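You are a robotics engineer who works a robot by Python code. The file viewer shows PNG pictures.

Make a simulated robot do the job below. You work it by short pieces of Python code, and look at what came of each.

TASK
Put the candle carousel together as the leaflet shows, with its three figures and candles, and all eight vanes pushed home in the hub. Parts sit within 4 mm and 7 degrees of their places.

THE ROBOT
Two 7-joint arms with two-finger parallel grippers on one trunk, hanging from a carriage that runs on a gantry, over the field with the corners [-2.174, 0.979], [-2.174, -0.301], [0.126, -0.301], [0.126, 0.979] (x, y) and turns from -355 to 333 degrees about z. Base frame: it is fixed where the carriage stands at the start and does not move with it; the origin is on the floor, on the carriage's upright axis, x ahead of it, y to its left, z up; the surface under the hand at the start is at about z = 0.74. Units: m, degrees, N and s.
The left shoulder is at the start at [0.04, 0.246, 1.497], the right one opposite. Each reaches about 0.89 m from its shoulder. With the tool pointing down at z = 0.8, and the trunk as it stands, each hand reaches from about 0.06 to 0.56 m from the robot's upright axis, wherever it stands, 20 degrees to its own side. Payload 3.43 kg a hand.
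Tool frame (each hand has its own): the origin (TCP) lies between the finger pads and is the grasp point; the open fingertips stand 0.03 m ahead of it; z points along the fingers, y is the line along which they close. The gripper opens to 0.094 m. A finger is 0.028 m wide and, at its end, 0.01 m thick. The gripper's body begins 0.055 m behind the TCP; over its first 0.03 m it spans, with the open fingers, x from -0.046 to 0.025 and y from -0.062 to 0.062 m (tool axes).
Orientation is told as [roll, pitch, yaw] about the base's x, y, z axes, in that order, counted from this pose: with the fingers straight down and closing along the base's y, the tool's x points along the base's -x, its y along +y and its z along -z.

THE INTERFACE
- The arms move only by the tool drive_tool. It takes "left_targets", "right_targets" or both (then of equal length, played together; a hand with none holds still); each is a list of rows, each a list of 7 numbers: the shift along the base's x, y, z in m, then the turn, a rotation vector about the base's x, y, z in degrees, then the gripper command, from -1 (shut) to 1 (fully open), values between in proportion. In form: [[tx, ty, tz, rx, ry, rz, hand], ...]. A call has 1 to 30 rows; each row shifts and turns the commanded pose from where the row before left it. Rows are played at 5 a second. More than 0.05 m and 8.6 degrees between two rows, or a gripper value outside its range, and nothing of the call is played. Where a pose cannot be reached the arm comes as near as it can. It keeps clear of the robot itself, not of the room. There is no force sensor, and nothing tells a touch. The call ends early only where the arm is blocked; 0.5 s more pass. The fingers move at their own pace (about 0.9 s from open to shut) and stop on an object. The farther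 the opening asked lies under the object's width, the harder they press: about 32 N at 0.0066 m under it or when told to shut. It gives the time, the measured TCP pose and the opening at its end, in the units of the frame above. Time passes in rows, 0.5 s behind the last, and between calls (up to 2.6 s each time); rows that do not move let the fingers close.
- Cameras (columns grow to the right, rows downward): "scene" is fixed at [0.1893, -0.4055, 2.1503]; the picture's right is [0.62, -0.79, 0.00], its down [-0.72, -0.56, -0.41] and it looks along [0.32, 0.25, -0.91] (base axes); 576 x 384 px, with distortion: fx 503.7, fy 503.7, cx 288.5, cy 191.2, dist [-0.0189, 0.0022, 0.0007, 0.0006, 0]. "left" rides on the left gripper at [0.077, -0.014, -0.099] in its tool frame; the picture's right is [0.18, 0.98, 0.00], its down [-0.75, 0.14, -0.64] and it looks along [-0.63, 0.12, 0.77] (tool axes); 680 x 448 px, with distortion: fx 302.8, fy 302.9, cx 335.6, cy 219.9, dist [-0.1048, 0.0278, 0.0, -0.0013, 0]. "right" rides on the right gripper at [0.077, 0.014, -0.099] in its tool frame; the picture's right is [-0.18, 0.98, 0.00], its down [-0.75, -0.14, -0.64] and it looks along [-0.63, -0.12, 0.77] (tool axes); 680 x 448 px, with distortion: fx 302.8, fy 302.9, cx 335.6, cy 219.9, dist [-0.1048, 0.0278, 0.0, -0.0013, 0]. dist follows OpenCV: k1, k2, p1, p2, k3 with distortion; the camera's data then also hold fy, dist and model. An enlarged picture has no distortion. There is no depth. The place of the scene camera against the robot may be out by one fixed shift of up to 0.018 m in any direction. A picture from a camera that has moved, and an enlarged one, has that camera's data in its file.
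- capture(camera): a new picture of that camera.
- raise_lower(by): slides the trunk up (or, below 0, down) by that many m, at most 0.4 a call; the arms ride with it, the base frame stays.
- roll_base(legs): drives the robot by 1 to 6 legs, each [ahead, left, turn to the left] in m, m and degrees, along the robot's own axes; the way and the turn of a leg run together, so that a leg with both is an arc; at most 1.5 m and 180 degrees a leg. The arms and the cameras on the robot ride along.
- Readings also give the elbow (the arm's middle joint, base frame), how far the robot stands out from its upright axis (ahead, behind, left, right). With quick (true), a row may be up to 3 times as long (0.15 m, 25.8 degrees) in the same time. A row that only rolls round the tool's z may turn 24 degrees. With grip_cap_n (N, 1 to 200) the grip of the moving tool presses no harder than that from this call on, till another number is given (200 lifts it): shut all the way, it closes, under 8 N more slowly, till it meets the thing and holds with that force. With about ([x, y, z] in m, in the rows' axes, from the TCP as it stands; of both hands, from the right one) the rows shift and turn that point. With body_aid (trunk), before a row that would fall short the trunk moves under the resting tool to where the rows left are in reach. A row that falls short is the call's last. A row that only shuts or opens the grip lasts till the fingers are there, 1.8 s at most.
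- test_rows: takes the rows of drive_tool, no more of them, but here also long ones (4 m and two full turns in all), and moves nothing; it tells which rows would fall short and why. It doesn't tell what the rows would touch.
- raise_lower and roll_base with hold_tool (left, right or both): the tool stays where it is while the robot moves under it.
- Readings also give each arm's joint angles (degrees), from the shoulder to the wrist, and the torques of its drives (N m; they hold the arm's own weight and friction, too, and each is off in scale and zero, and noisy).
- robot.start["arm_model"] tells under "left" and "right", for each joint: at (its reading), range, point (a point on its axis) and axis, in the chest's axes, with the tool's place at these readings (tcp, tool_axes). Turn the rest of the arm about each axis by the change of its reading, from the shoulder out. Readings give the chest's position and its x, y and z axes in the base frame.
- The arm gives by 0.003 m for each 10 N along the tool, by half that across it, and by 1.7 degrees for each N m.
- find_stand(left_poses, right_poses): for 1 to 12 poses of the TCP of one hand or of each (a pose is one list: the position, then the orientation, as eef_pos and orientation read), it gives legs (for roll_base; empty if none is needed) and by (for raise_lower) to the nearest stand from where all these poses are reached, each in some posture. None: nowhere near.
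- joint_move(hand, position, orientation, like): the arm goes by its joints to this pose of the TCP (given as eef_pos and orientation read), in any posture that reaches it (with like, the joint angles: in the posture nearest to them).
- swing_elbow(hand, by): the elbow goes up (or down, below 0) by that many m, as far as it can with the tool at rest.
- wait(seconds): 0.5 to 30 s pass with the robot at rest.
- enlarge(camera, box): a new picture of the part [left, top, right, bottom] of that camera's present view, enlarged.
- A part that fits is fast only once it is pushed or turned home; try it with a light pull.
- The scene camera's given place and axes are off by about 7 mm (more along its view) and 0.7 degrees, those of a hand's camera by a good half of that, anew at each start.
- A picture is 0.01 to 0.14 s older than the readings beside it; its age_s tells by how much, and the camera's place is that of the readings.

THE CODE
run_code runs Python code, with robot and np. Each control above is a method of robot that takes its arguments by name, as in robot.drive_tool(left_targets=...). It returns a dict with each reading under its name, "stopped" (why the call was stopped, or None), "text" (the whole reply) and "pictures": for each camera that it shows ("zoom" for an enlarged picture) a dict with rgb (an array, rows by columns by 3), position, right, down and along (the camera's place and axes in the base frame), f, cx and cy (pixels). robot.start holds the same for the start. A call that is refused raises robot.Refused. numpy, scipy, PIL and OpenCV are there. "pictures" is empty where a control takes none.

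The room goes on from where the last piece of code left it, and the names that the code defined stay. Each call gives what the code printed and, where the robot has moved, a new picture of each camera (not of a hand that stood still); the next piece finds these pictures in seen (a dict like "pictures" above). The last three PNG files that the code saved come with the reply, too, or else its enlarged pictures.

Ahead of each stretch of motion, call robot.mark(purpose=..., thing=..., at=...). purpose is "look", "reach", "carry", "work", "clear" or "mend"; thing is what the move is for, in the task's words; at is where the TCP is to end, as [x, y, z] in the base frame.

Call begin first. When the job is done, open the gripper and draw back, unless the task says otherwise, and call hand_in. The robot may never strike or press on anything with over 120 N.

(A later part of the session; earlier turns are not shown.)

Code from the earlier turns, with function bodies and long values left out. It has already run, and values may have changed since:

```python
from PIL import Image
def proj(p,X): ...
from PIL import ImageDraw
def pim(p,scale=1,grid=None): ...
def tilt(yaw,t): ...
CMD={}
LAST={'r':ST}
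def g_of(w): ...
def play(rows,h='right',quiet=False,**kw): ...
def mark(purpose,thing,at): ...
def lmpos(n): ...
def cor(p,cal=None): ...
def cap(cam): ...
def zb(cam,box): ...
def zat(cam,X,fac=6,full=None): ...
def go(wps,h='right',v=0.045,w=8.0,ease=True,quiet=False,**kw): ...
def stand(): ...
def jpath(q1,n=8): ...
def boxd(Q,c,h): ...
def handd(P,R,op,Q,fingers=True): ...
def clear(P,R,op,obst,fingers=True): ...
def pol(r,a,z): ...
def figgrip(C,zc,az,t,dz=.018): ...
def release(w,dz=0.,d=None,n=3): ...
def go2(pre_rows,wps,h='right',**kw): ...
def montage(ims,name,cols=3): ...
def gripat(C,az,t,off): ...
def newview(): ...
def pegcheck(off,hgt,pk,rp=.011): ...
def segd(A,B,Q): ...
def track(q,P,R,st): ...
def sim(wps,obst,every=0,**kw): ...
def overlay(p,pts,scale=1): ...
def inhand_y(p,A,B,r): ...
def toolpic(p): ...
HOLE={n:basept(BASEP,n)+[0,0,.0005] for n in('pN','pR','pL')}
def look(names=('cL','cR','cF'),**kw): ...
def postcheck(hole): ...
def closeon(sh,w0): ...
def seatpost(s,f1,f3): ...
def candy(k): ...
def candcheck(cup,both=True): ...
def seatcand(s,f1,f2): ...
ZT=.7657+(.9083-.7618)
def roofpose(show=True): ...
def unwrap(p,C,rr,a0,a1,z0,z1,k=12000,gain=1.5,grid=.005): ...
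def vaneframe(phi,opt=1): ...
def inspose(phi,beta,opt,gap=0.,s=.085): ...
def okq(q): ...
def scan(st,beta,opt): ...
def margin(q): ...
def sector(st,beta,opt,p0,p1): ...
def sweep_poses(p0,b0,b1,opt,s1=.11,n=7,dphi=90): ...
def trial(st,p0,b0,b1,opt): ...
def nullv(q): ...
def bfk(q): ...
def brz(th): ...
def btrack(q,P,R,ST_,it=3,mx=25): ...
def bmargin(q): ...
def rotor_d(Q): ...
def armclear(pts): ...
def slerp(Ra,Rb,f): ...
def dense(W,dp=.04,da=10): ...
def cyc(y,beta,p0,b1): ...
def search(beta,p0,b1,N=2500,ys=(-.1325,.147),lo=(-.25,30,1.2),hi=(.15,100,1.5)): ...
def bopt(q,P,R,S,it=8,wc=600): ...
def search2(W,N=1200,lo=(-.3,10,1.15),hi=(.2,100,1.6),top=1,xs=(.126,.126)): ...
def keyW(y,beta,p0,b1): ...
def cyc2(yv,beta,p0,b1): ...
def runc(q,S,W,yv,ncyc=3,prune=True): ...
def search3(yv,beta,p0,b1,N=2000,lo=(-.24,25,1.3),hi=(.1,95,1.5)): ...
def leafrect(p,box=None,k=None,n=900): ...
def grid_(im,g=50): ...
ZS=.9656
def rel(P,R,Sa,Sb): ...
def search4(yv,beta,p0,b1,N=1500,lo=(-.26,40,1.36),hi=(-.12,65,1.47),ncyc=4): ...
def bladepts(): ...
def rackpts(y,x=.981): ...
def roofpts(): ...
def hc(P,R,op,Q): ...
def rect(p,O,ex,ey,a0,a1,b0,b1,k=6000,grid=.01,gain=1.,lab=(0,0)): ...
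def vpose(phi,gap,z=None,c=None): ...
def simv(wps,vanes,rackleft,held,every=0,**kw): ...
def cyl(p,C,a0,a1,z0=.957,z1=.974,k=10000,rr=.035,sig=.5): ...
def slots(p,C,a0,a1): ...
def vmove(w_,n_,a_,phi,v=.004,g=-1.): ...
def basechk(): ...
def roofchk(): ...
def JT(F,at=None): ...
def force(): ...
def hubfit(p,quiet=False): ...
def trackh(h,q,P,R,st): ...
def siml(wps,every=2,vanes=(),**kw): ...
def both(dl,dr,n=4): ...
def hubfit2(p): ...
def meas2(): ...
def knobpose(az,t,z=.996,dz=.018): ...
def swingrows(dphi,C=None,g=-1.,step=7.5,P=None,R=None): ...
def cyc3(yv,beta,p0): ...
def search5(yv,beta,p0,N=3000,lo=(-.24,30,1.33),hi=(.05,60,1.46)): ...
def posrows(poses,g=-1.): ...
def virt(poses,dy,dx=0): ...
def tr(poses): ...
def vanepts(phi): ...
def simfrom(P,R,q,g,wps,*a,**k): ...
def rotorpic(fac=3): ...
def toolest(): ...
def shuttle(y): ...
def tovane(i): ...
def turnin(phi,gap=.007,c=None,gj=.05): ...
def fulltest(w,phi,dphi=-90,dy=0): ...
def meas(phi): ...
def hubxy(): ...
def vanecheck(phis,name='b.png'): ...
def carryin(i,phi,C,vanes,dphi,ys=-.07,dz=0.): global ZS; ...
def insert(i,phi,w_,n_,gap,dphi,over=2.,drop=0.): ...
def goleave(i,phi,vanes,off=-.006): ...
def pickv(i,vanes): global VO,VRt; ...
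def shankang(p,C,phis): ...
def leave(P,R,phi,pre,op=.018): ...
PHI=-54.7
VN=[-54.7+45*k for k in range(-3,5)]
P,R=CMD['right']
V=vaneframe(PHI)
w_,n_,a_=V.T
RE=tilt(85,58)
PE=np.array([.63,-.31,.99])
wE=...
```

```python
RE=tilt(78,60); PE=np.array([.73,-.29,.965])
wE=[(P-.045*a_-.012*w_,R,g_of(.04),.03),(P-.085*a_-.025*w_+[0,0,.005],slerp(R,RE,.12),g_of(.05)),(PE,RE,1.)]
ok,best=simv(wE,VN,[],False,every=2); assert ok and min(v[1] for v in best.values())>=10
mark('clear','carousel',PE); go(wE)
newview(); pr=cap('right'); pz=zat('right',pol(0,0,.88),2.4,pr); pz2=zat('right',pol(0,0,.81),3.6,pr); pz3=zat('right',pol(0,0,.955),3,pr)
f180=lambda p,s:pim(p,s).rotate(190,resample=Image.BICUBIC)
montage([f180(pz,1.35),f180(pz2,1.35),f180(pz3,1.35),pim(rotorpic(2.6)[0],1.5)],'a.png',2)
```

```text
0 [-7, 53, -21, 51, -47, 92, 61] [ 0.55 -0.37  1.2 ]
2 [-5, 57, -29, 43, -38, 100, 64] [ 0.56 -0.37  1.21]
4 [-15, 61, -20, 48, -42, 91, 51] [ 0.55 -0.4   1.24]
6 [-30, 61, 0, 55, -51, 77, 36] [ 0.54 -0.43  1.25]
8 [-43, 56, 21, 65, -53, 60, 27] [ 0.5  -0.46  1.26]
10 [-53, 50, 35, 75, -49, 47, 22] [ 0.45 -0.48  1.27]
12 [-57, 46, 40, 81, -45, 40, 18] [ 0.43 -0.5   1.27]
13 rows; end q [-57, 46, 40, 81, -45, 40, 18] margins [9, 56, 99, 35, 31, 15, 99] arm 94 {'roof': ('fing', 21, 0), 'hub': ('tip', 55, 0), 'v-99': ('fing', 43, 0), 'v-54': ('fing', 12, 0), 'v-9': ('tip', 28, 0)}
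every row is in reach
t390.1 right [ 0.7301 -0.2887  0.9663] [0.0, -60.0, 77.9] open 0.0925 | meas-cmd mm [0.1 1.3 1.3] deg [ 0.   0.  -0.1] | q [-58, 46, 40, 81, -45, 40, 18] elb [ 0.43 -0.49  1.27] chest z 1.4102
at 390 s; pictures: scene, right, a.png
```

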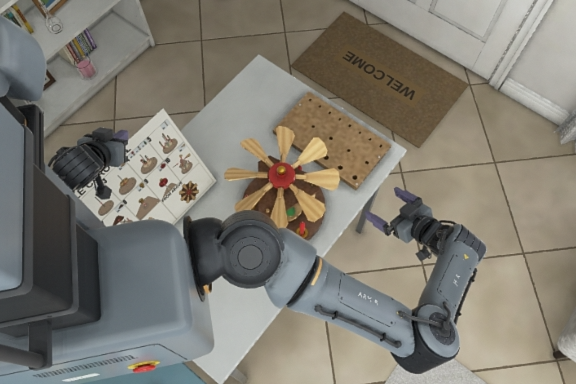

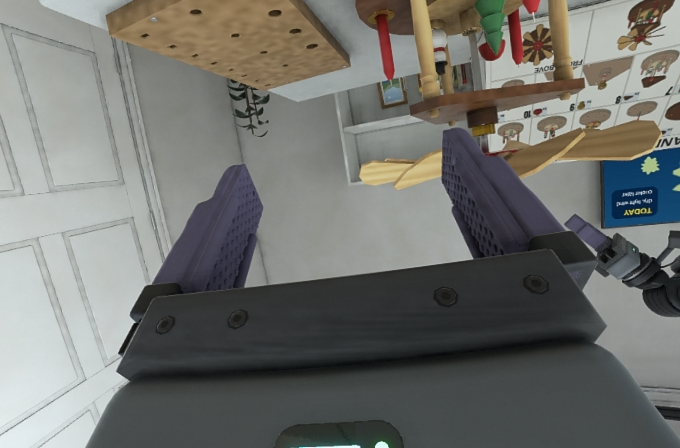

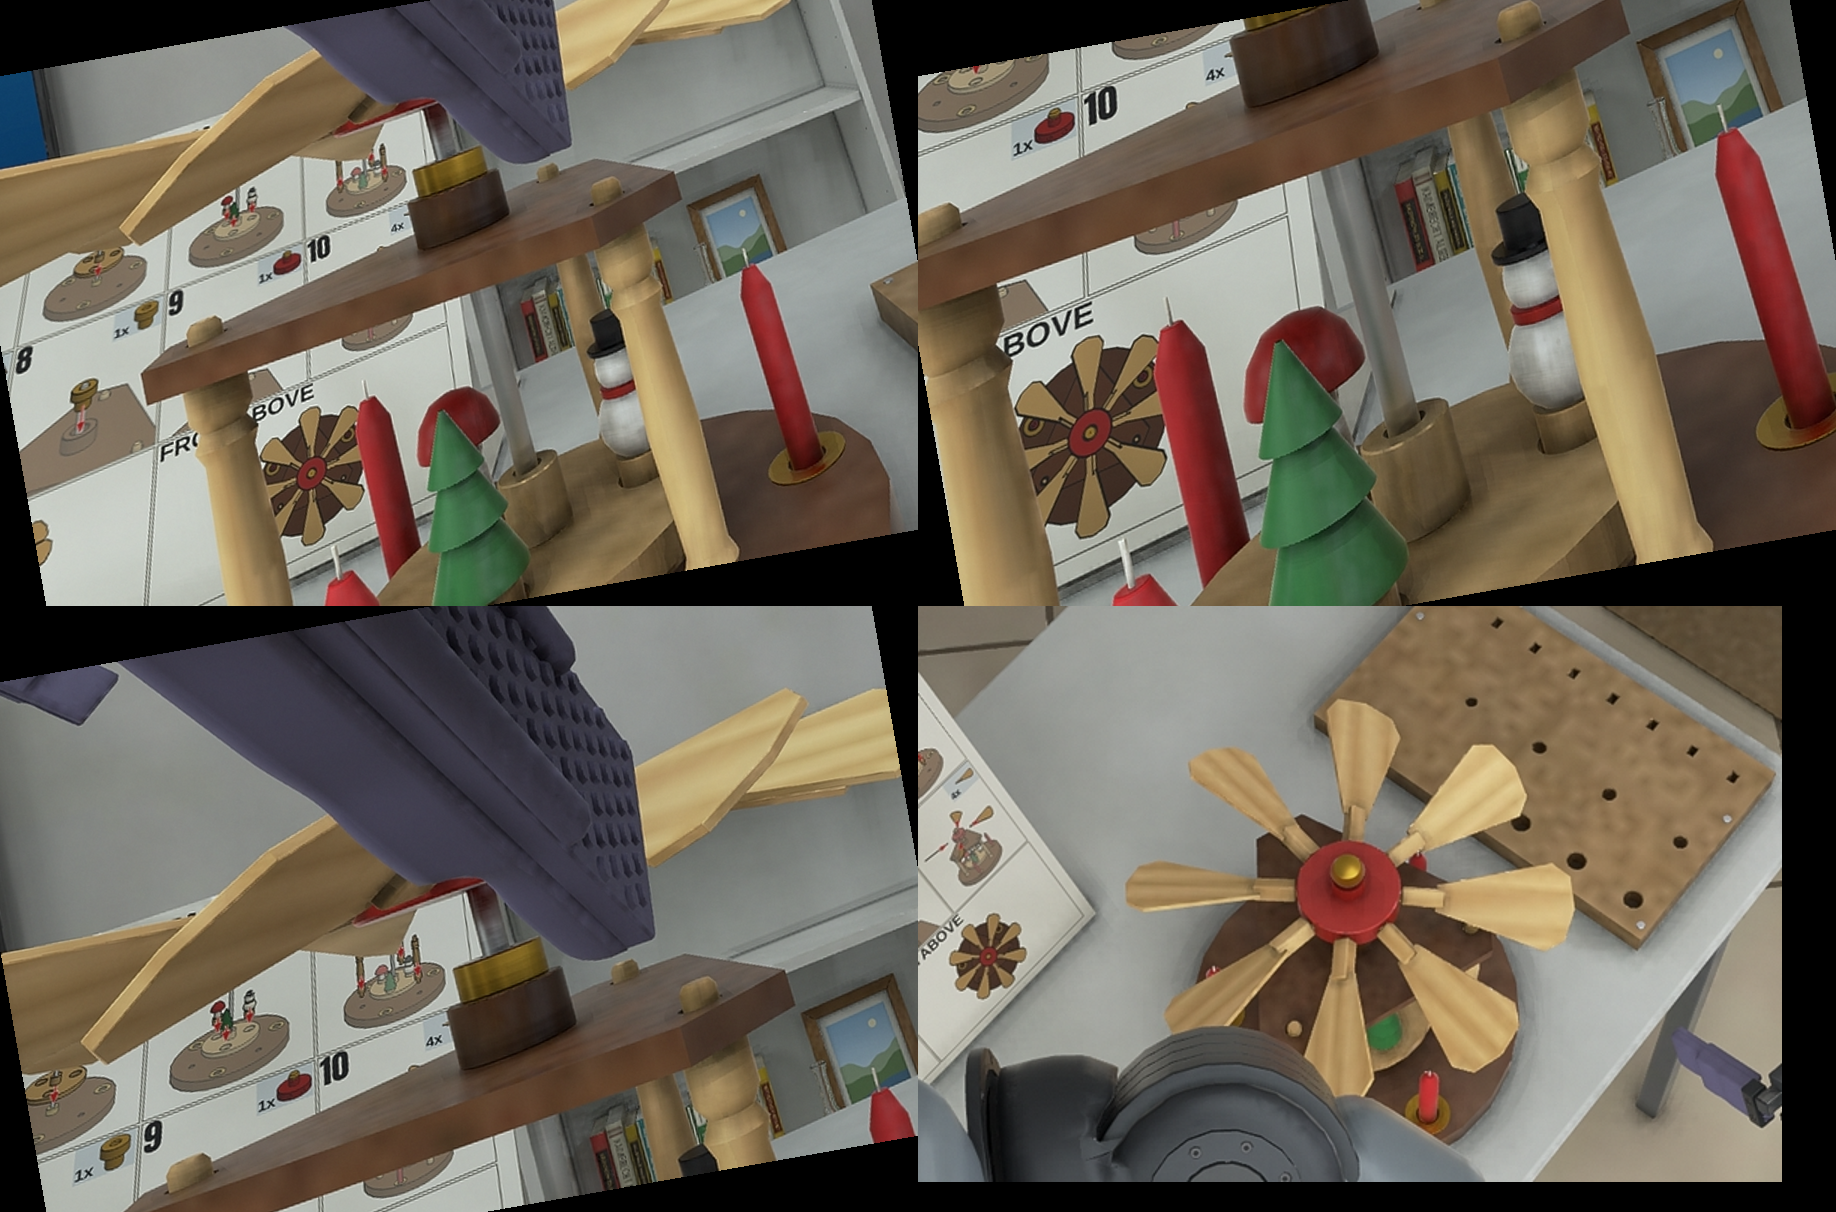

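```python
mark('clear','left hand (open)',LAST['r']['left_eef_pos'])
r=play([[0,0,0,0,0,0,1.]],'left')
newview(); pr=cap('right'); pz=zb('right',[340,0,680,224]); pw,pa=rotorpic(3); C,s=hubfit(pa)
def dots(p,pts,sc):
    im=pim(p,sc); d=ImageDraw.Draw(im)
    for X in pts:
        u,v=(proj(cor(p),X)+.5)*sc-.5; d.ellipse([u-2,v-2,u+2,v+2],fill=(255,0,255))
    return im
sh=np.array([-.0004,.0007,0]); pts=[np.r_[lmpos(n)[:2],.853]+sh for n in('cL','cR','cF')]+[np.r_[HOLE[n][:2],ZT]+sh for n in HOLE]+[np.r_[C[:2],z] for z in(.935,.9555,1.005)]
corn=np.array([(0,0,-.1167),(.0215,0,-.112),(-.0215,0,-.112),(.03,0,-.0987),(-.03,0,-.0987)])
for ph in VN:
    V=vaneframe(ph); Q=np.r_[C[:2],ZS+.0004]-.035*V[:,2]+corn@V.T; Q-=np.outer(-corn[:,2]+.009,.045*V[:,1]+.045*V[:,0]); pts+=list(Q)
montage([dots(pz,pts,2.4)],'a.png'); montage([dots(pw,pts,2.4)],'b.png'); basechk()
print(LAST['r']['left_opening'],LAST['r']['right_opening'],LAST['r']['left_eef_pos'],LAST['r']['right_eef_pos'])
```

```text
t391.5 left [0.4049 0.2824 1.1406] [0.0, -47.9, 27.9] open 0.0938 | meas-cmd mm [ 0.1 -0.1  0.2] deg [0.1 0.  0.1] | q [12, 16, -39, 128, -18, -82, 43] elb [-0.03  0.24  1.09] chest z 1.4102 
hub top [ 0.6302 -0.017 ] bottom [ 0.6301 -0.017 ] slots []
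base shift mm [('cL', [-0.36, 0.81], 41), ('cR', [-0.46, 0.69], 56)]
0.0938 0.0925 [0.4049, 0.2824, 1.1406] [0.7308, -0.2893, 0.9662]
at 392 s; pictures: scene, left, a.png, b.png
```

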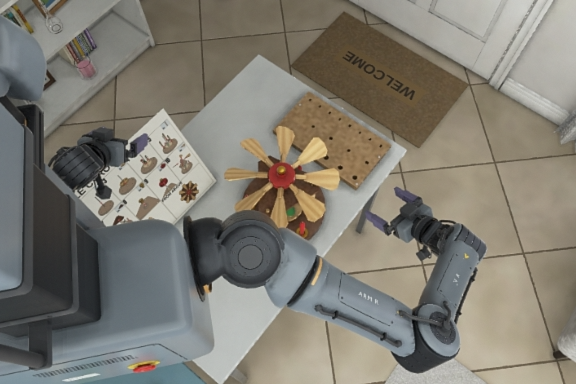

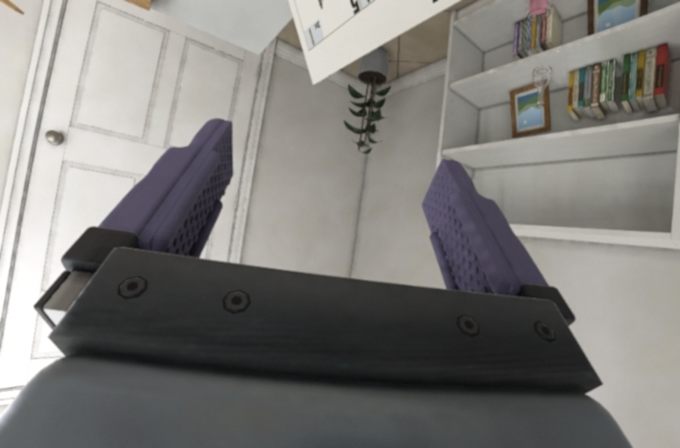

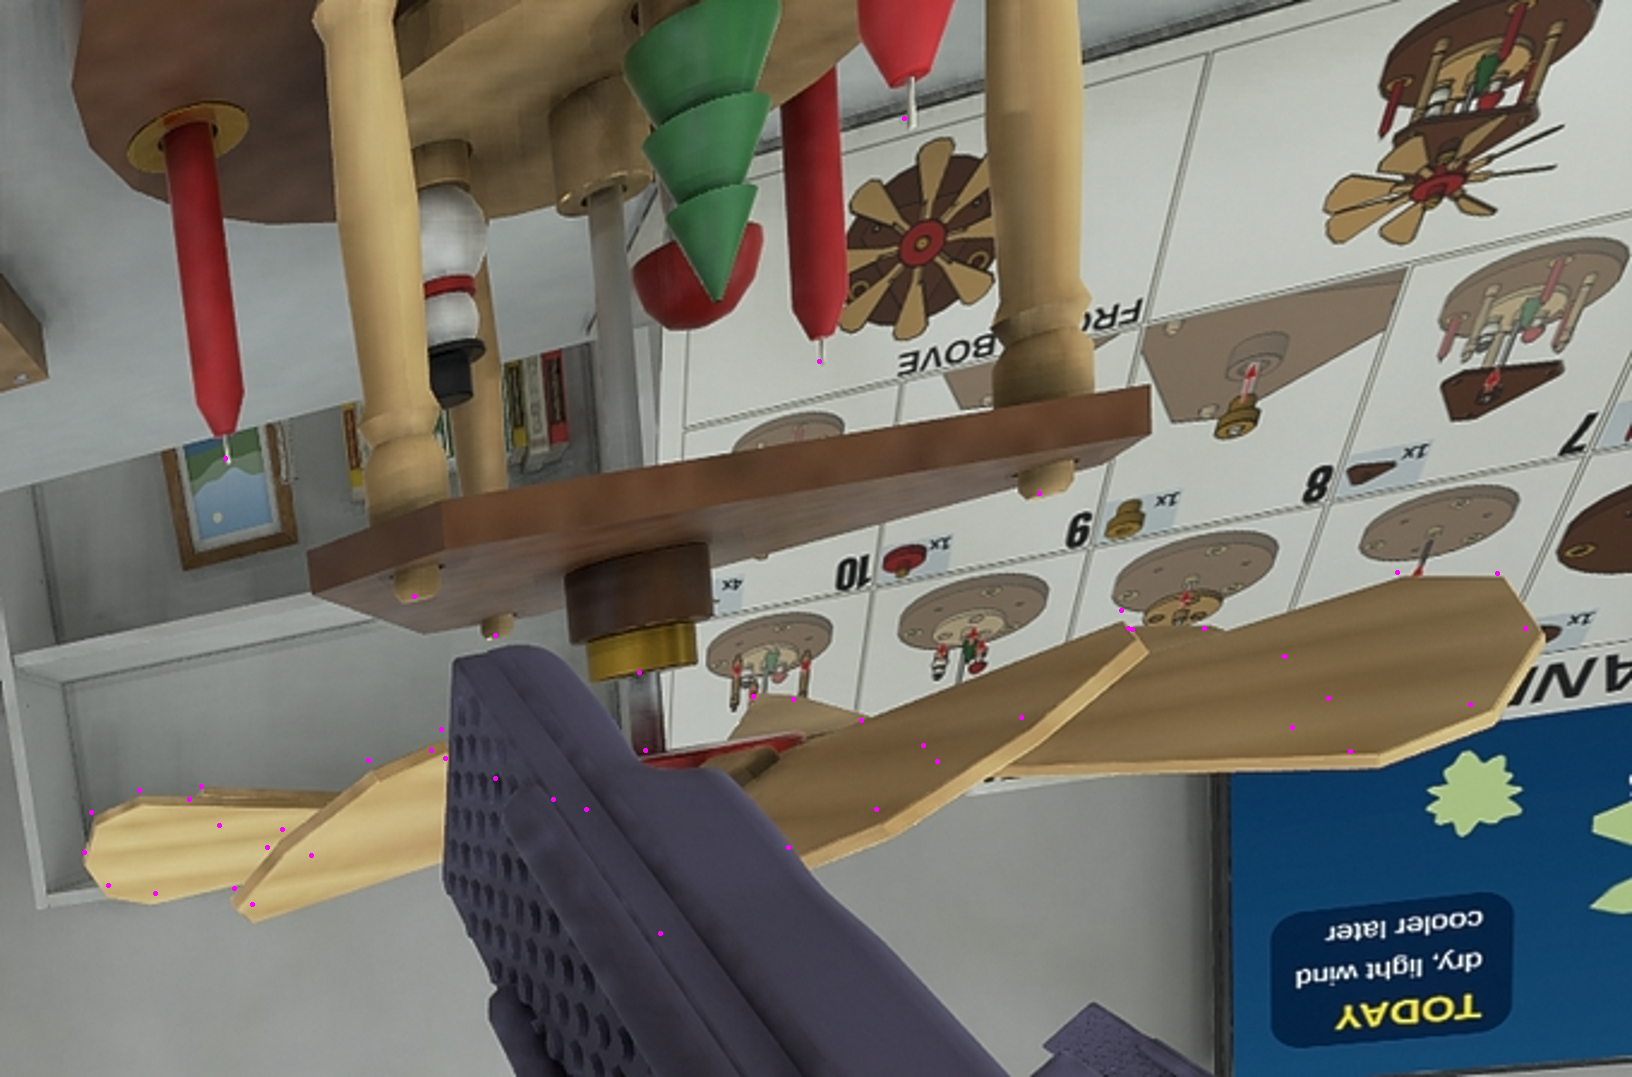

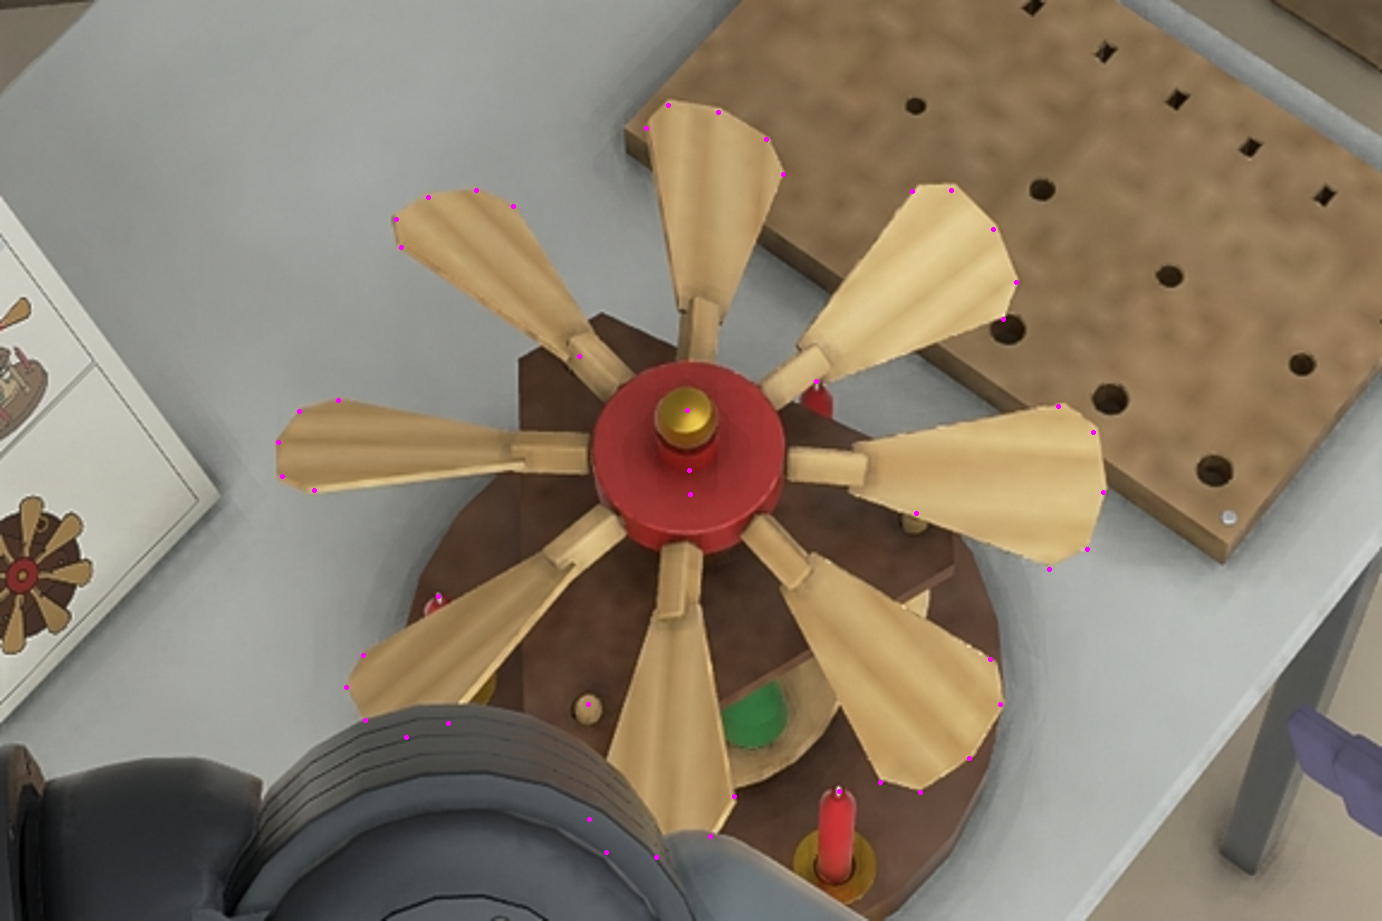

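Request:
hand_in()

```text
Handed in.
```

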